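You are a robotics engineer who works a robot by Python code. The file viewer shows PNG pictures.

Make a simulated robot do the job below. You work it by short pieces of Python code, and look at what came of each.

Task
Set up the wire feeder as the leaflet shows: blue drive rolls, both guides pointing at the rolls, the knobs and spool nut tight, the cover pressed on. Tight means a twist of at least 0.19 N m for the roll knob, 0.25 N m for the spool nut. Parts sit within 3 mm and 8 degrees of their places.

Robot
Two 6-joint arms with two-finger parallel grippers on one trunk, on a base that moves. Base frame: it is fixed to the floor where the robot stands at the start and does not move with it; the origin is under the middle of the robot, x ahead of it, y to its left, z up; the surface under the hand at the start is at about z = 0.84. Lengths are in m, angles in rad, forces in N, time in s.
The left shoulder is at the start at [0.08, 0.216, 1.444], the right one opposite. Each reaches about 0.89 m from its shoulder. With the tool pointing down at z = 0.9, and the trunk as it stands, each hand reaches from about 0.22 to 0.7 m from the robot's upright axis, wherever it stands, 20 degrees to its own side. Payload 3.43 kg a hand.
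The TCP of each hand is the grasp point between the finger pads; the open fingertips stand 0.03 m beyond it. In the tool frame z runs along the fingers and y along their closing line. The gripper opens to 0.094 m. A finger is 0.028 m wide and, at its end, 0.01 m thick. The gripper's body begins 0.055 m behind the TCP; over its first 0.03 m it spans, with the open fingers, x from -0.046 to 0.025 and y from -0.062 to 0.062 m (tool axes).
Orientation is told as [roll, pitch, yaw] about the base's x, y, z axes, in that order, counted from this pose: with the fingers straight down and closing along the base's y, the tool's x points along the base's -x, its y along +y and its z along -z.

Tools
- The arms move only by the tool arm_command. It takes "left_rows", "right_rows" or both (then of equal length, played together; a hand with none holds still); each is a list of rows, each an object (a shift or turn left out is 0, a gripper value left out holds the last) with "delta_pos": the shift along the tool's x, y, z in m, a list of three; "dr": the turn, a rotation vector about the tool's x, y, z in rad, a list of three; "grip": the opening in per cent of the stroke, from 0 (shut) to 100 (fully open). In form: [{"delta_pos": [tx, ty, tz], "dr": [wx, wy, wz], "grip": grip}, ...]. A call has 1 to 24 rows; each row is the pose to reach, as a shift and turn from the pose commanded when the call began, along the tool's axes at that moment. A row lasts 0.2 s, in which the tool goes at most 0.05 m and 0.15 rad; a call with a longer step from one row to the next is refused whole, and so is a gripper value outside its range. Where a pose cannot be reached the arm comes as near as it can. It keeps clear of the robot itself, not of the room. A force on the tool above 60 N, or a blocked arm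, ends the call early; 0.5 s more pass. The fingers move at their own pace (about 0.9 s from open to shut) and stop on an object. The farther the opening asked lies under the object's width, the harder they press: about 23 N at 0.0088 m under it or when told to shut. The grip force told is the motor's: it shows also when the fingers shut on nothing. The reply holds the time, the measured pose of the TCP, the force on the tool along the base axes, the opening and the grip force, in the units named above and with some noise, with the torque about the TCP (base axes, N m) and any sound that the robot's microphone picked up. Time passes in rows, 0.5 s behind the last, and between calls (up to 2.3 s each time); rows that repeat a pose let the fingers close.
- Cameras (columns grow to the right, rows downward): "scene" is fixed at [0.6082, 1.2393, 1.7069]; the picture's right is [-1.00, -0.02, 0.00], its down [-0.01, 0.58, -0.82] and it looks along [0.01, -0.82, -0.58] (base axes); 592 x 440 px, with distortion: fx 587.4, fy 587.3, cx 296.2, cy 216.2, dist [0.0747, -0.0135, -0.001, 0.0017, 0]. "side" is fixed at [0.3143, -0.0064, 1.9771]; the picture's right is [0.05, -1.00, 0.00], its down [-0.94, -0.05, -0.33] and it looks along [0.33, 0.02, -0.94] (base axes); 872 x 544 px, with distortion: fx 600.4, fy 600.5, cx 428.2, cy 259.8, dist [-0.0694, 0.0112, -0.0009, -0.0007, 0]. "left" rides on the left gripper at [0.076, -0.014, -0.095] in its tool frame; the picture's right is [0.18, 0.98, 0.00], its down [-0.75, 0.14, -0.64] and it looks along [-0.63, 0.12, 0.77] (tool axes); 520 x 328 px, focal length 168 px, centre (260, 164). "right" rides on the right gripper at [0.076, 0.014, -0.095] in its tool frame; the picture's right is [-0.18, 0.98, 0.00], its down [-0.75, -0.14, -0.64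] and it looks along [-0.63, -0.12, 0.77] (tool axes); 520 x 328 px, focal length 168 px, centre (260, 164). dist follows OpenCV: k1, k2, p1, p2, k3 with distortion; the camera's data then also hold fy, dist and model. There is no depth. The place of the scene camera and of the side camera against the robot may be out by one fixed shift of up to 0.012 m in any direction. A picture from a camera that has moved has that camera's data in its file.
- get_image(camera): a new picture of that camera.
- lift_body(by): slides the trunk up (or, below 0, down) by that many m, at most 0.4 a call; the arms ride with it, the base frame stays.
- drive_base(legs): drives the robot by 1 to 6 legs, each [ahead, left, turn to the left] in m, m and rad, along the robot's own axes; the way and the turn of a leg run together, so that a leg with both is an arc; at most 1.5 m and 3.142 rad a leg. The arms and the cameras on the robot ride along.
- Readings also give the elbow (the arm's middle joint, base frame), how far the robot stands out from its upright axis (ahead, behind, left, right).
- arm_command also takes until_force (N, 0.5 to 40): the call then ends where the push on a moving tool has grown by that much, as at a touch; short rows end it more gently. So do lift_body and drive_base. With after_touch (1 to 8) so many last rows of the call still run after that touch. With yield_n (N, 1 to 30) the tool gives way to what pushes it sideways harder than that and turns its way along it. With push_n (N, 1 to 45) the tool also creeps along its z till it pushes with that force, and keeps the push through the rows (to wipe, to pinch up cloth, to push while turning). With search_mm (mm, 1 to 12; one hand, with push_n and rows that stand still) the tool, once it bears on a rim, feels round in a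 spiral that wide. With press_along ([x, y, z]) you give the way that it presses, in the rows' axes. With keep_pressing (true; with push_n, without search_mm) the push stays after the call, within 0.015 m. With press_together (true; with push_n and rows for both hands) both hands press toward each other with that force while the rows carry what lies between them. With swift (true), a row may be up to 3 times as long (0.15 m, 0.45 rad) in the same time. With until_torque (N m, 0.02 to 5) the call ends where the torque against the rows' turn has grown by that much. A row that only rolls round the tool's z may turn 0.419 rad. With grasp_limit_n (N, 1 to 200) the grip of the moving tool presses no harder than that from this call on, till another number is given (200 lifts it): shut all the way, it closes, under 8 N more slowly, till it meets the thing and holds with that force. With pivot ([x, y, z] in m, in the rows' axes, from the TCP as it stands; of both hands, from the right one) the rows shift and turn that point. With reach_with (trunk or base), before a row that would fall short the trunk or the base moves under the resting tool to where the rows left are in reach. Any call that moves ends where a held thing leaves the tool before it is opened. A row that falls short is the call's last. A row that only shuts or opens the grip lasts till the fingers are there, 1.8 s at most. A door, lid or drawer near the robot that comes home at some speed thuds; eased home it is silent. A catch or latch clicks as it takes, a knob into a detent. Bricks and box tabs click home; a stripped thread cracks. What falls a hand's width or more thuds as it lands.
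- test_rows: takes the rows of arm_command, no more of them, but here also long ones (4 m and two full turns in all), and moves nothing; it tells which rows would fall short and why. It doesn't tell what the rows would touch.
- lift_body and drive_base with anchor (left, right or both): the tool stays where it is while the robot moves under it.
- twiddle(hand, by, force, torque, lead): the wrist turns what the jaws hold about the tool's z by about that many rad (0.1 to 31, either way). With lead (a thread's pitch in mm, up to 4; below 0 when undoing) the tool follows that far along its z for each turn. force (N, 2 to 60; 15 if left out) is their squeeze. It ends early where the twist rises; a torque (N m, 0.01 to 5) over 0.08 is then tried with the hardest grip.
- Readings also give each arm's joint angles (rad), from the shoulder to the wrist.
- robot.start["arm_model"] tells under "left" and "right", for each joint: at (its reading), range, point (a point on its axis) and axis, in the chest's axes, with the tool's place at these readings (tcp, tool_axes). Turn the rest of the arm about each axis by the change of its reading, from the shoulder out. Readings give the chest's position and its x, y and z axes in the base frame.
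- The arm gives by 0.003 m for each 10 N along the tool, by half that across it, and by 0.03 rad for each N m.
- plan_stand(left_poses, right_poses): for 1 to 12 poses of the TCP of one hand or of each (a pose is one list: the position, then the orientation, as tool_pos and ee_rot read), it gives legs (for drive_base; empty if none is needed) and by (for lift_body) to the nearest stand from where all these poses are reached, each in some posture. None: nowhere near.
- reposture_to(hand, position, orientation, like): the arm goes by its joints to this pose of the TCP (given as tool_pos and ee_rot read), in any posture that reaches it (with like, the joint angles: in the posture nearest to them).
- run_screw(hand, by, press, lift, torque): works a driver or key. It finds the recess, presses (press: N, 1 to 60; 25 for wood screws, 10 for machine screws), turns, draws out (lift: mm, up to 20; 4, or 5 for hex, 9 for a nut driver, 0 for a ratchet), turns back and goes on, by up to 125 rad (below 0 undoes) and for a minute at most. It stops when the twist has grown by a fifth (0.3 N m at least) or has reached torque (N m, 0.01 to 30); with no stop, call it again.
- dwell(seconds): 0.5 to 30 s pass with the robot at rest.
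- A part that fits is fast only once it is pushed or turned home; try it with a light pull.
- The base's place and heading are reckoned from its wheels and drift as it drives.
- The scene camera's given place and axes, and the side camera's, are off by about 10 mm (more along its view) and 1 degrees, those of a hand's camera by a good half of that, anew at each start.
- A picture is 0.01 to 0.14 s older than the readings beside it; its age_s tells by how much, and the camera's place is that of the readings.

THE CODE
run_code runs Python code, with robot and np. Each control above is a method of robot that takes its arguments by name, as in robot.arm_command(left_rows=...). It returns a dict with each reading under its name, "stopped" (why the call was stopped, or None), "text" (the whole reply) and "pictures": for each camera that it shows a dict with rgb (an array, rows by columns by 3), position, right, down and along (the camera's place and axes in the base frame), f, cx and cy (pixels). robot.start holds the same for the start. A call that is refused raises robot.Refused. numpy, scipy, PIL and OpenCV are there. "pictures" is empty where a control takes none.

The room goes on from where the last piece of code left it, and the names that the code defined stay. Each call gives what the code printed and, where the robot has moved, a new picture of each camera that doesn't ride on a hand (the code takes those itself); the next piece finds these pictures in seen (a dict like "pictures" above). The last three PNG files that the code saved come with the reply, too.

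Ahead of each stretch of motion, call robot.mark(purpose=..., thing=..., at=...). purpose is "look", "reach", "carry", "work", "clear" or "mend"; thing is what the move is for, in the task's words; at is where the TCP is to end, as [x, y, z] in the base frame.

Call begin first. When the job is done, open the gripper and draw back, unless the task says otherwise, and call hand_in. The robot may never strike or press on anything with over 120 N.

Request:
begin()

```text
The code runs in /workdir/runs/start0.
time: 0.0
left_tool_pos: [0.5444, 0.27, 0.9992]
left_ee_rot: [0.001, 0.0, -0.001]
left_contact_force: [0.4, -0.7, -0.1]
left_ft_torque: [-0.03, -0.02, -0.02]
left_width: 0.0941
left_finger_force: 0.1
left_joint angles: [0.117, 0.349, 0.0, 1.62, 0.0, -1.97, -0.117]
left_elbow: [0.2379, 0.2367, 1.1191]
right_tool_pos: [0.6005, -0.2057, 0.9993]
right_ee_rot: [0.001, 0.0, 0.001]
right_contact_force: [0.3, -0.2, 0.4]
right_ft_torque: [0.02, 0.01, -0.02]
right_width: 0.0941
right_finger_force: 0.1
right_joint angles: [-0.019, 0.501, 0.0, 1.381, 0.0, -1.88, 0.019]
right_elbow: [0.2865, -0.2111, 1.1442]
trunk travel left (down, up): [-0.775, 0.065]
robot x, y, heading: [-0.0001, 0.0014, 0.002]
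stands out: [0.646, 0.332, 0.332, 0.304]
chest position: [0.0008, 0.0009, 1.4434]
chest axes: [[1.0, 0.0, -0.0003], [0.0, 1.0, 0.0], [0.0003, 0.0, 1.0]]
at 0 s; pictures: scene, side
```

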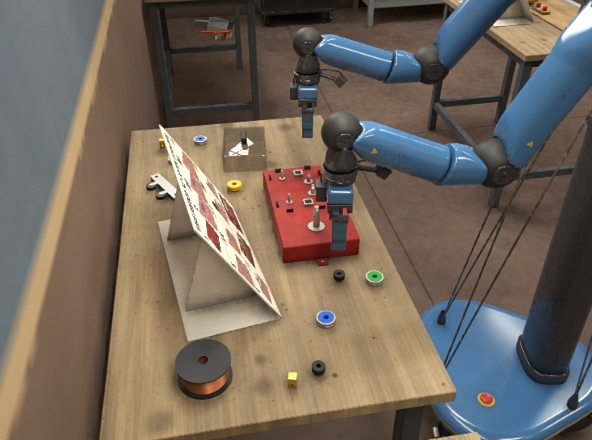

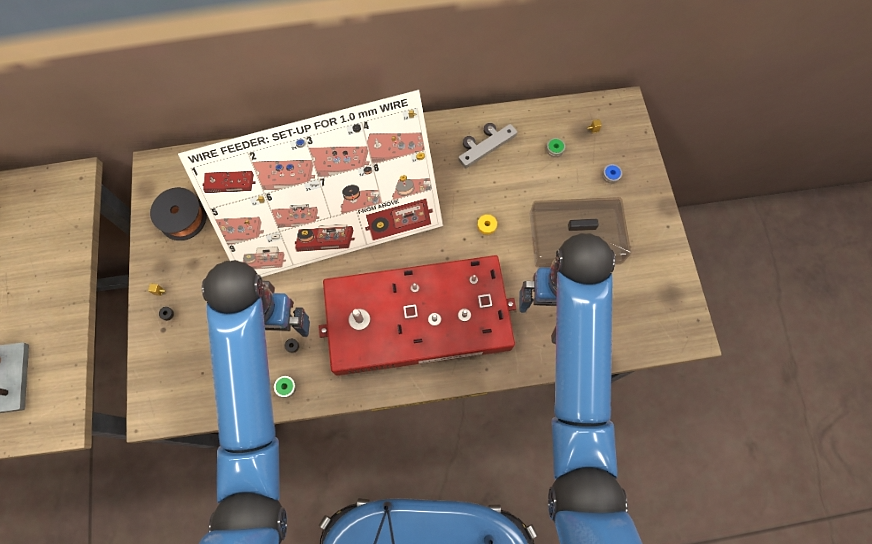

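```python
from PIL import Image
import cv2, json
print(robot.start.keys())
print(robot.start['arm_model'])
def save(p,name,scale=1,crop=None):
    a=p['rgb'] if isinstance(p,dict) else p
    im=Image.fromarray(np.asarray(a).astype(np.uint8))
    if crop: im=im.crop(crop)
    if scale!=1: im=im.resize((int(im.width*scale),int(im.height*scale)),Image.LANCZOS)
    im.save(name)
P={}
for c in ['left','right','side','scene']:
    r=robot.get_image(camera=c)
    P[c]=r['pictures'][c]
    print(c,{k:v for k,v in P[c].items() if k!='rgb'})
print(r['text'])
save(P['side'],'leaf.png',5,(170,80,455,290))
save(P['left'],'l.png',2)
save(P['right'],'r.png',2)
```

```text
dict_keys(['stopped', 'text', 'time', 'left_tool_pos', 'left_ee_rot', 'left_contact_force', 'left_ft_torque', 'left_width', 'left_finger_force', 'left_joint angles', 'left_elbow', 'right_tool_pos', 'right_ee_rot', 'right_contact_force', 'right_ft_torque', 'right_width', 'right_finger_force', 'right_joint angles', 'right_elbow', 'trunk travel left (down, up)', 'robot x, y, heading', 'stands out', 'chest position', 'chest axes', 'pictures', 'arm_model'])
{'left': {'at': [0.11641, 0.34924, 0.0, 1.62036, 0.0, -1.96978, -0.11641], 'range': [[-1.8675, 1.8675], [-1.15192, 2.16421], [0.0, 0.0], [0.03491, 2.56563], [-2.86234, 2.86234], [-2.00713, 2.00713], [-3.00197, 3.00197]], 'point': [[0.0796, 0.2156, 0.1021], [0.0796, 0.2156, 0.0002], [0.1166, 0.2199, -0.1019], [0.2374, 0.2341, -0.3276], [0.3447, 0.2466, -0.3222], [0.5423, 0.2697, -0.2383], [0.5424, 0.2697, -0.3083]], 'axis': [[-0.0003, 0.0, 1.0], [0.1161, -0.9932, 0.0], [0.0, 0.0, 0.0], [0.1161, -0.9932, 0.0], [-0.9151, -0.107, -0.3887], [0.1162, -0.9932, 0.0], [-0.0003, -0.0001, 1.0]], 'slides': [False, False, False, False, False, False, False], 'tcp': [0.5424, 0.2697,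 -0.4433], 'tool_axes': [[-1.0, 0.0, -0.0003], [0.0, 1.0, 0.0001], [0.0003, 0.0001, -1.0]]}, 'right': {'at': [-0.01833, 0.50056, 0.0, 1.37986, 0.0, -1.88042, 0.01833], 'range': [[-1.8675, 1.8675], [-1.15192, 2.16421], [0.0, 0.0], [0.03491, 2.56563], [-2.86234, 2.86234], [-2.00713, 2.00713], [-3.00197, 3.00197]], 'point': [[0.0796, -0.2157, 0.1021], [0.0796, -0.2156, 0.0002], [0.1318, -0.2147, -0.0951], [0.2861, -0.2119, -0.2999], [0.3941, -0.2099, -0.3042], [0.5997, -0.2061, -0.2383], [0.5998, -0.2061, -0.3083]], 'axis': [[0.0003, 0.0, -1.0], [0.0184, -0.9998, 0.0], [0.0, 0.0, 0.0], [0.0184, -0.9998, 0.0], [0.9522, 0.0175, 0.305], [0.0183, -0.9998, 0.0001], [0.0003, -0.0001, -1.0]], 'slides': [False, False, False, False, False, False, False], 'tcp': [0.5998, -0.2061, -0.4433], 'tool_axes': [[-1.0, 0.0, -0.0003], [0.0, 1.0, -0.0001], [0.0003, -0.0001, -1.0]]}}
left {'position': array([0.4659, 0.2557, 1.0949]), 'right': array([-0.1838,  0.983 ,  0.0015]), 'down': array([0.7538, 0.1401, 0.642 ]), 'along': array([ 0.6308,  0.1192, -0.7667]), 'f': 167.5, 'cx': 260.0, 'cy': 164.0, 'age_s': 0.041}
right {'position': array([ 0.5253, -0.1924,  1.0956]), 'right': array([ 1.835e-01,  9.830e-01, -6.000e-04]), 'down': array([ 0.754 , -0.1403,  0.6417]), 'along': array([ 0.6307, -0.1182, -0.7669]), 'f': 167.5, 'cx': 260.0, 'cy': 164.0, 'age_s': 0.052}
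side {'position': array([ 0.3143, -0.0064,  1.9771]), 'right': array([ 0.0482, -0.9988,  0.    ]), 'down': array([-0.9421, -0.0455, -0.3322]), 'along': array([ 0.3318,  0.016 , -0.9432]), 'f': 600.4, 'cx': 428.2, 'cy': 259.8, 'fy': 600.5, 'dist': array([-0.0694,  0.0112, -0.0009, -0.0007,  0.    ]), 'model': 'radial', 'age_s': 0.068}
scene {'position': array([0.6082, 1.2393, 1.7069]), 'right': array([-0.9998, -0.0179,  0.    ]), 'down': array([-0.0103,  0.5752, -0.818 ]), 'along': array([ 0.0146, -0.8178, -0.5753]), 'f': 587.4, 'cx': 296.2, 'cy': 216.2, 'fy': 587.3, 'dist': array([ 0.0747, -0.0135, -0.001 ,  0.0017,  0.    ]), 'model': 'radial', 'age_s': 0.114}
taken
at 0 s; pictures: leaf.png, l.png, r.png
```

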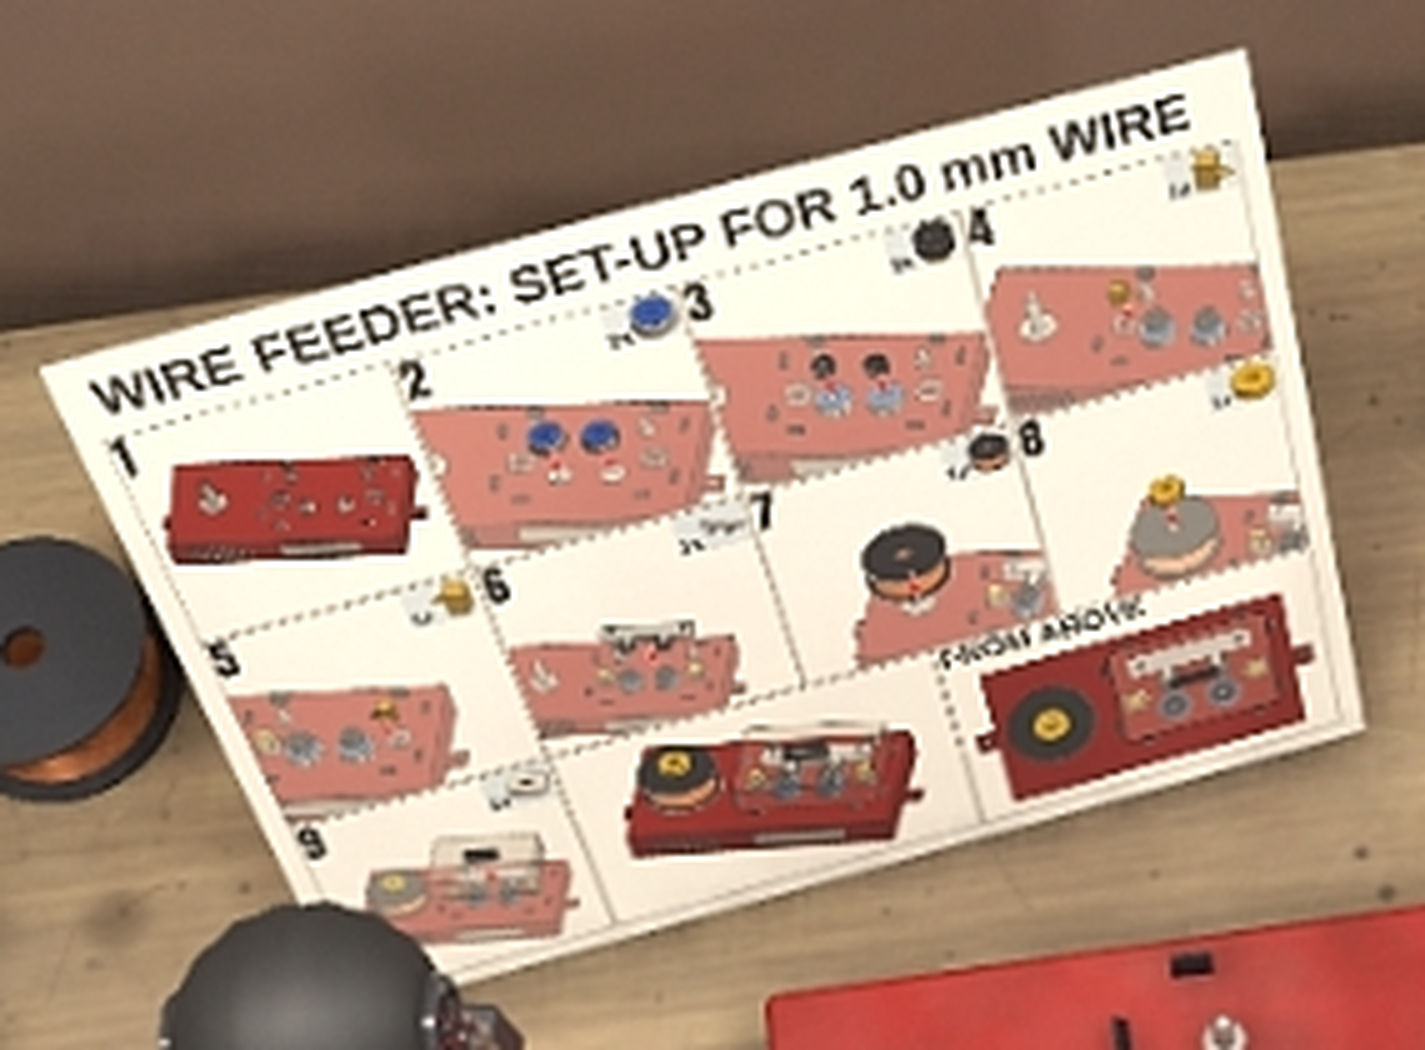

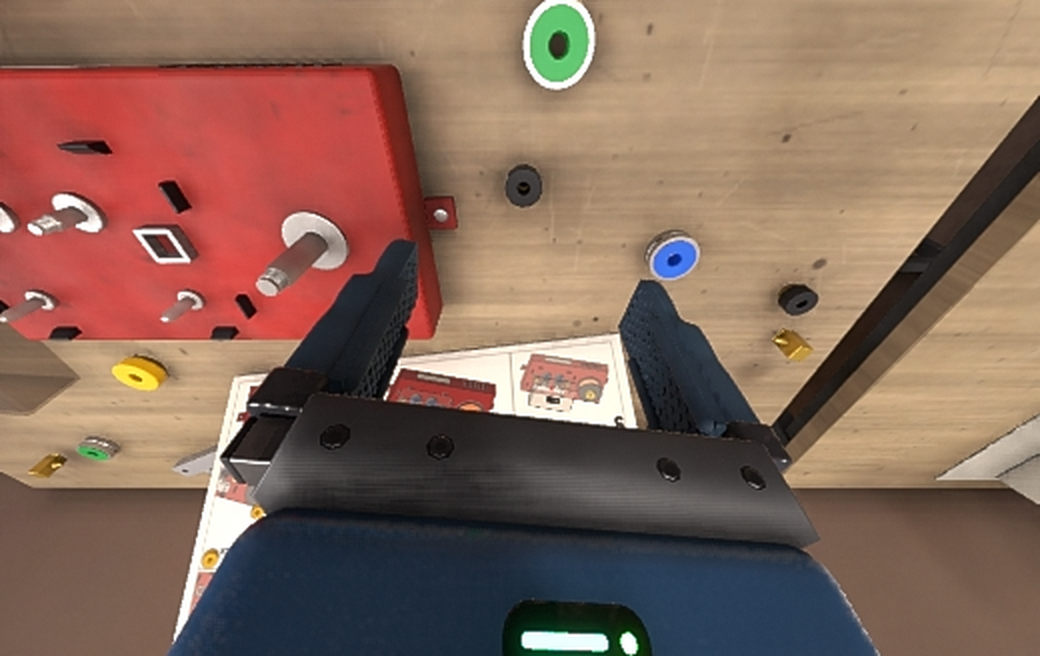

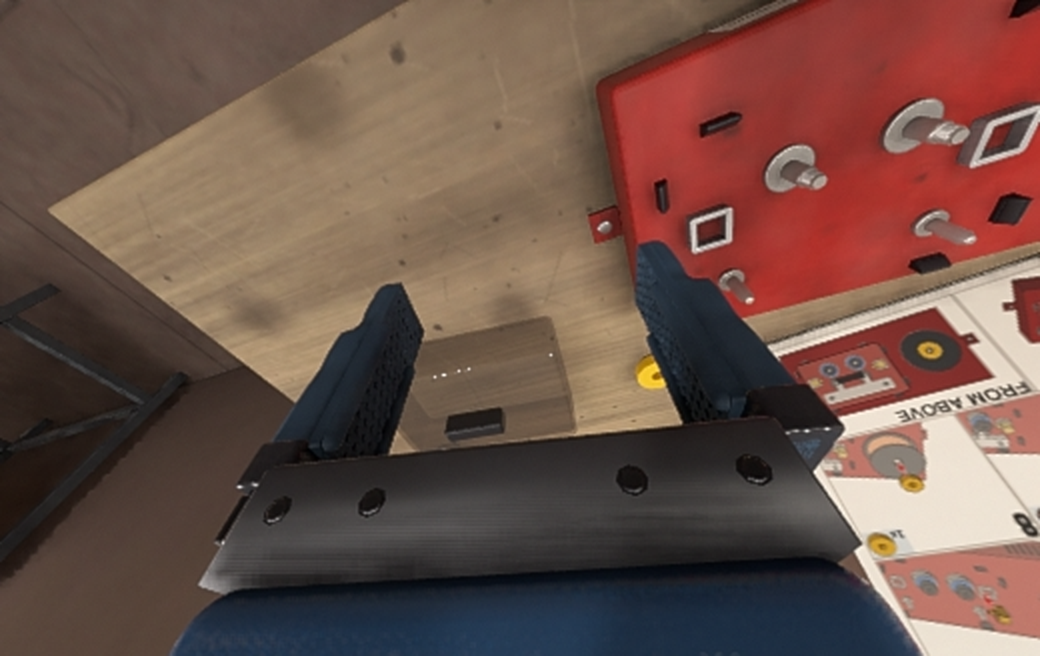

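```python
def grab(c,n=6):
    acc=None
    for i in range(n):
        p=robot.get_image(camera=c)['pictures'][c]
        a=p['rgb'].astype(float)
        acc=a if acc is None else acc+a
    p=dict(p); p['rgb']=np.clip(acc/n+.5,0,255).astype(np.uint8)
    return p
P0={c:grab(c,10) for c in ['left','right','side','scene']}
save(P0['side'],'a.png',6,(305,240,535,390))
save(P0['side'],'b.png',6,(440,100,660,280))
save(P0['side'],'c.png',5,(120,170,330,420))
```

```text
at 0 s; pictures: a.png, b.png, c.png
```

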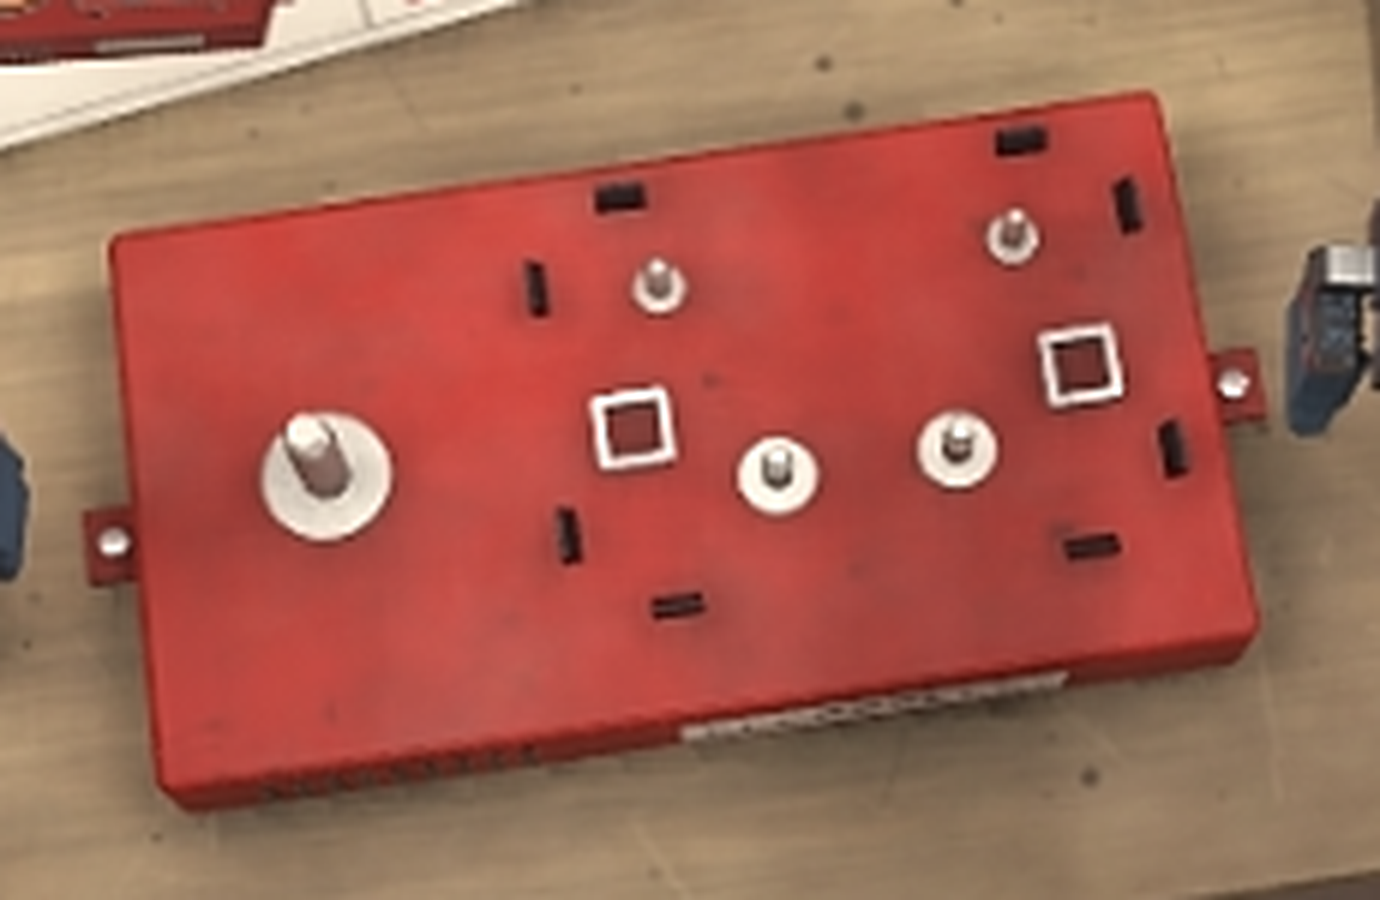

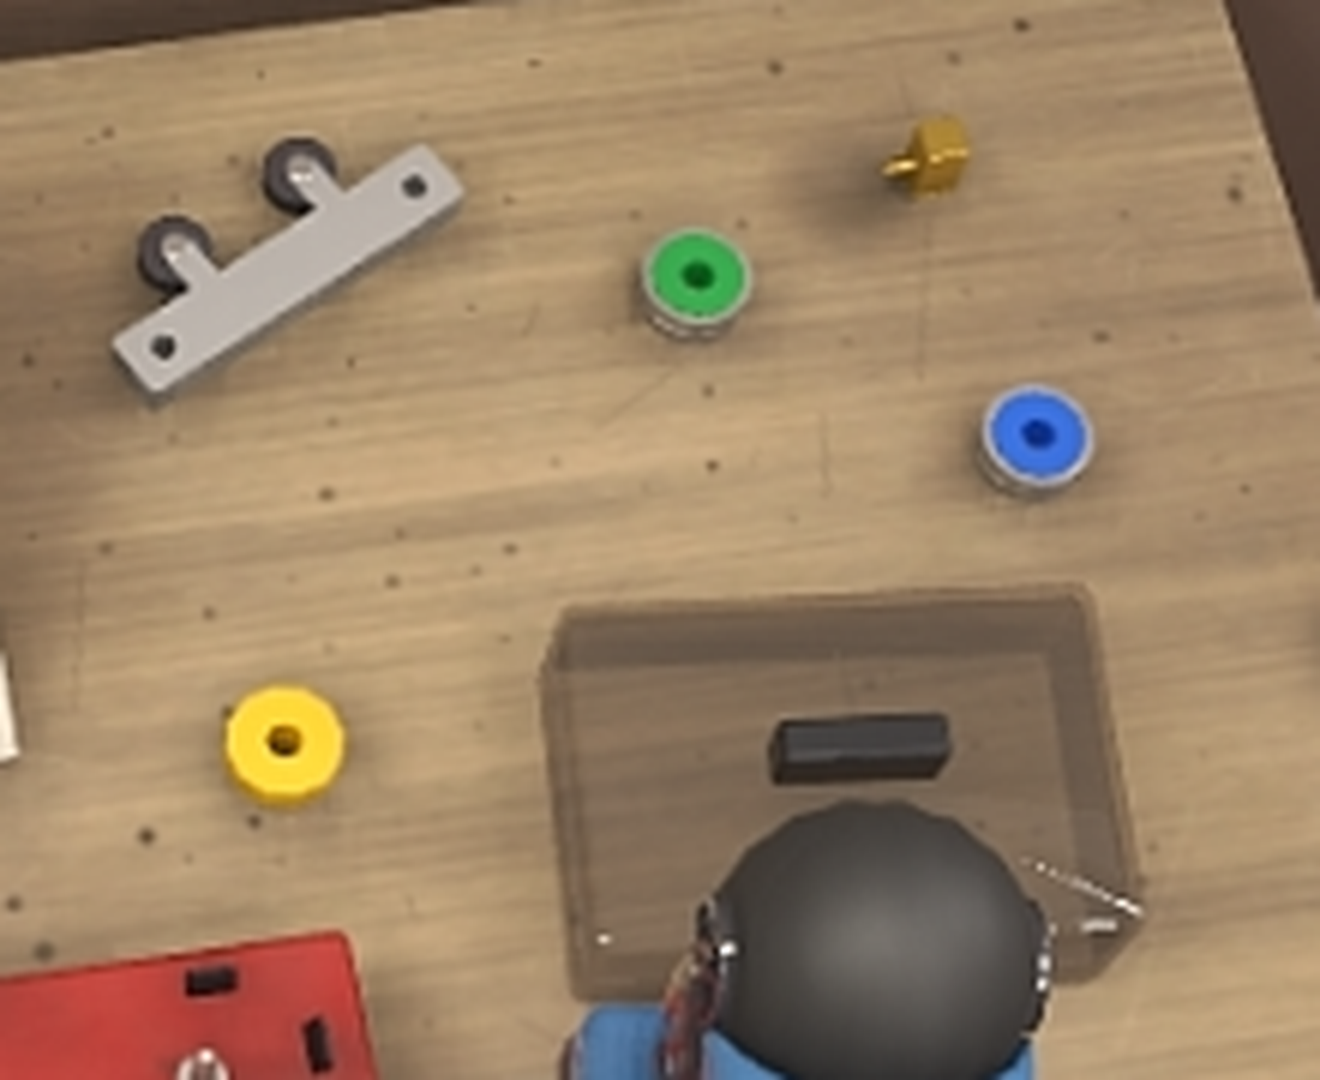

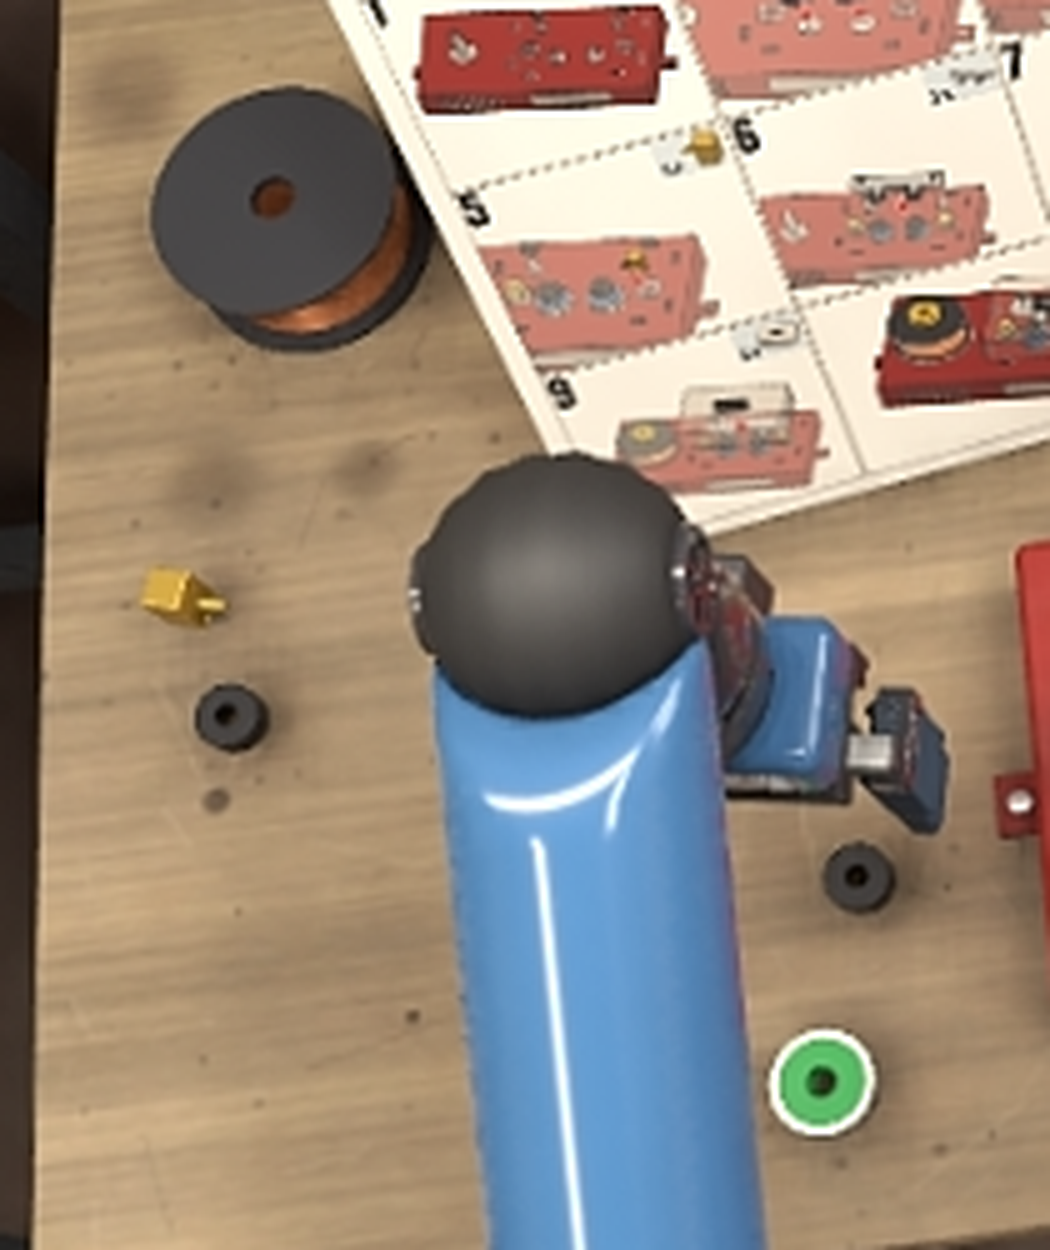

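```python
img=P0['side']['rgb']
src=np.float32([[178.2,153.3],[419,89.5],[443,226],[240,283]])
W,H=1500,1050
M=cv2.getPerspectiveTransform(src,np.float32([[0,0],[W,0],[W,H],[0,H]]))
w=cv2.warpPerspective(img,M,(W,H),flags=cv2.INTER_LANCZOS4)
save(w,'a.png')
save(P0['scene'],'b.png',6,(140,110,400,300))
save(P0['scene'],'c.png',6,(160,240,400,410))
```

```text
at 0 s; pictures: a.png, b.png, c.png
```

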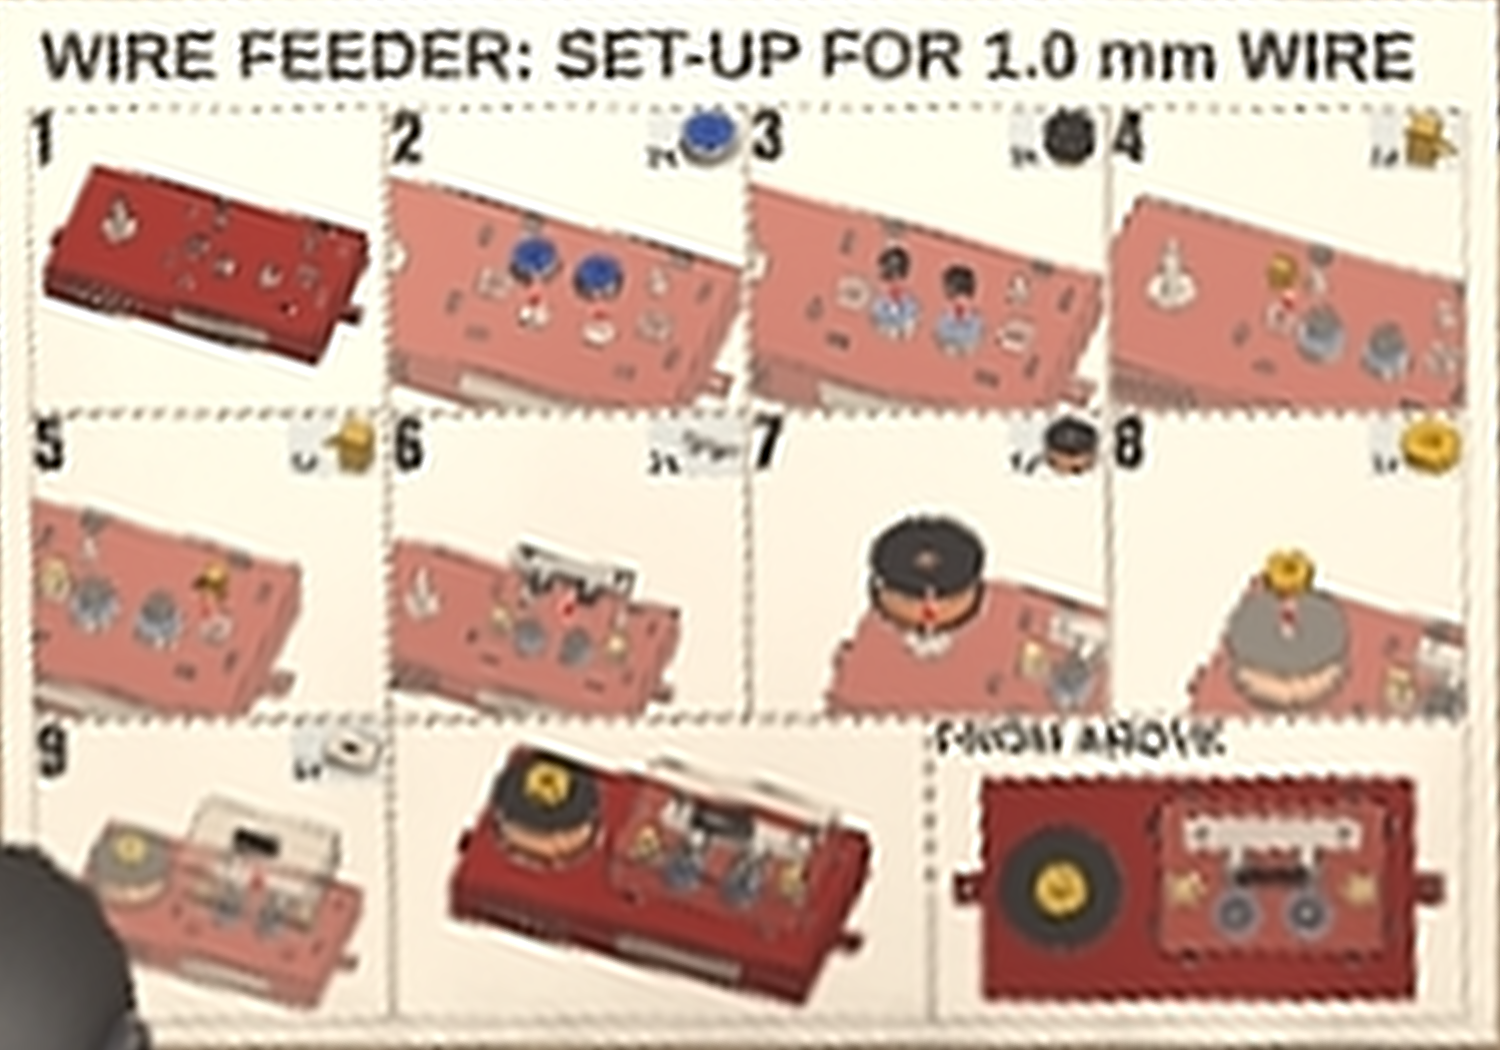

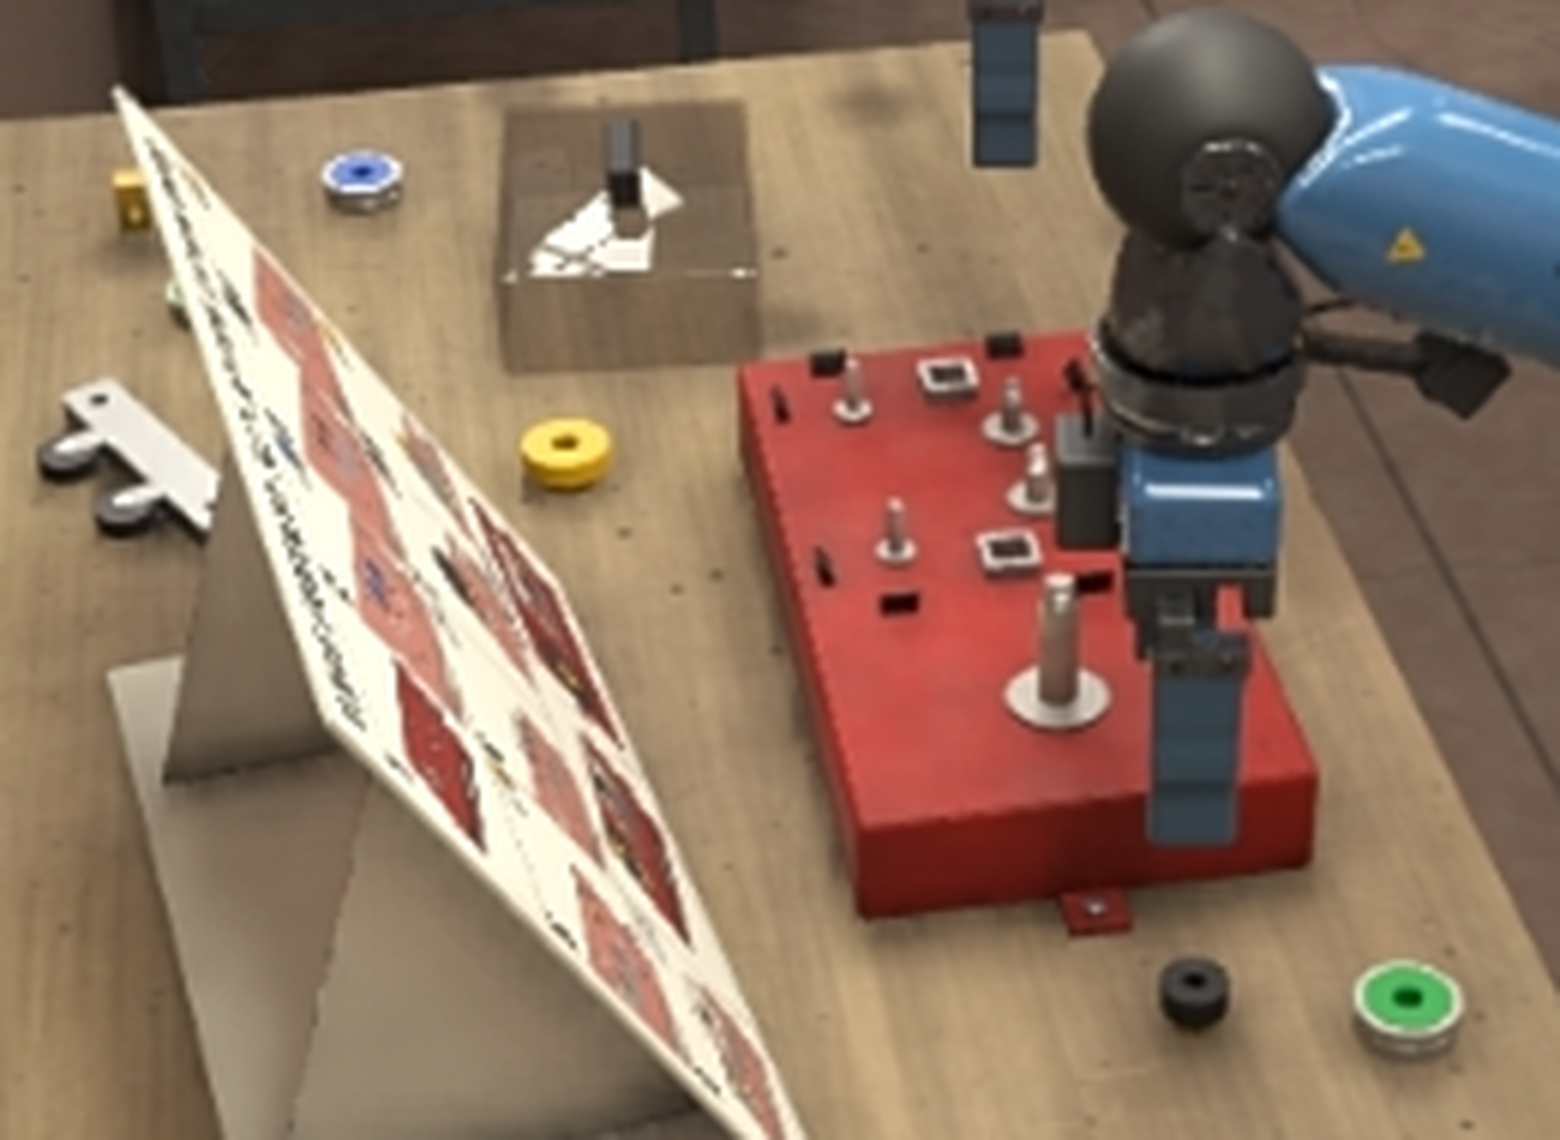

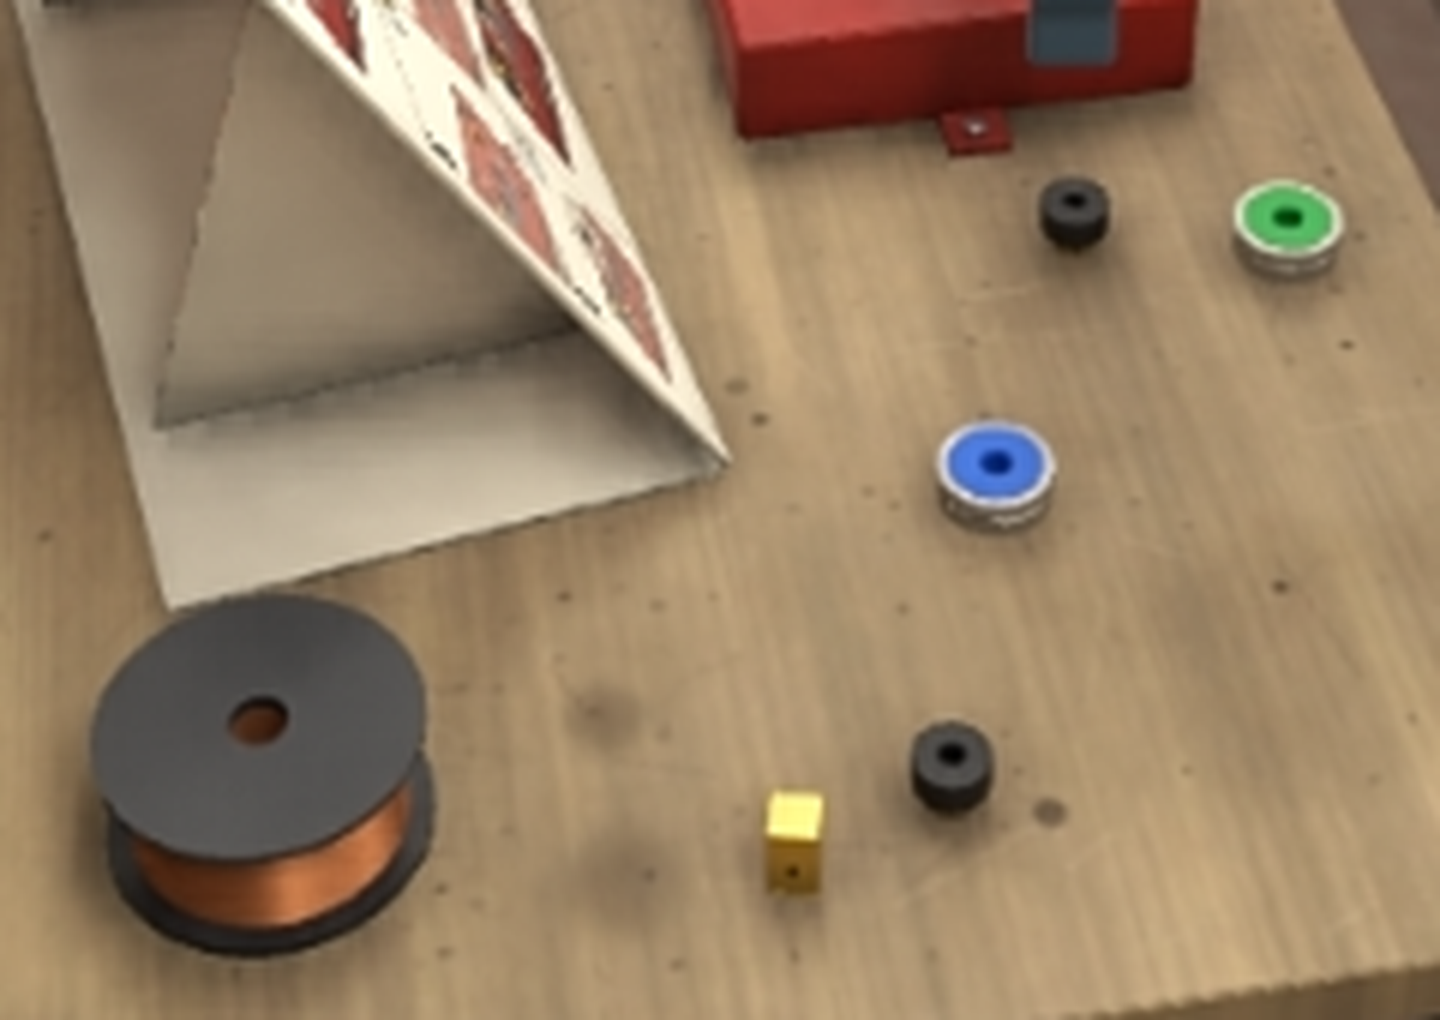

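```python
from PIL import ImageDraw
def view(p,name,crop,scale,grid=10,pts=None,gamma=1.0):
    a=p['rgb'] if isinstance(p,dict) else p
    a=np.asarray(a).astype(np.uint8)
    if gamma!=1: a=(255*(a/255.)**gamma).astype(np.uint8)
    im=Image.fromarray(a).crop(crop)
    im=im.resize((int(im.width*scale),int(im.height*scale)),Image.BICUBIC)
    d=ImageDraw.Draw(im)
    if grid:
        for x in range((crop[0]//grid+1)*grid,crop[2],grid):
            X=(x-crop[0])*scale; d.line([(X,0),(X,8)],fill=(0,255,255)); d.text((X-8,9),str(x),fill=(0,255,255))
        for y in range((crop[1]//grid+1)*grid,crop[3],grid):
            Y=(y-crop[1])*scale; d.line([(0,Y),(8,Y)],fill=(0,255,255)); d.text((10,Y-5),str(y),fill=(0,255,255))
    if pts is not None:
        for q in pts:
            X=(q[0]-crop[0])*scale;Y=(q[1]-crop[1])*scale
            d.ellipse([X-1.5,Y-1.5,X+1.5,Y+1.5],fill=(0,255,0))
    if name: im.save(name)
    return im
view(P0['left'],'a.png',(0,20,240,250),6)
view(P0['left'],'b.png',(220,0,430,200),6)
view(P0['right'],'c.png',(280,20,520,210),6)
```

```text
at 0 s; pictures: a.png, b.png, c.png
```

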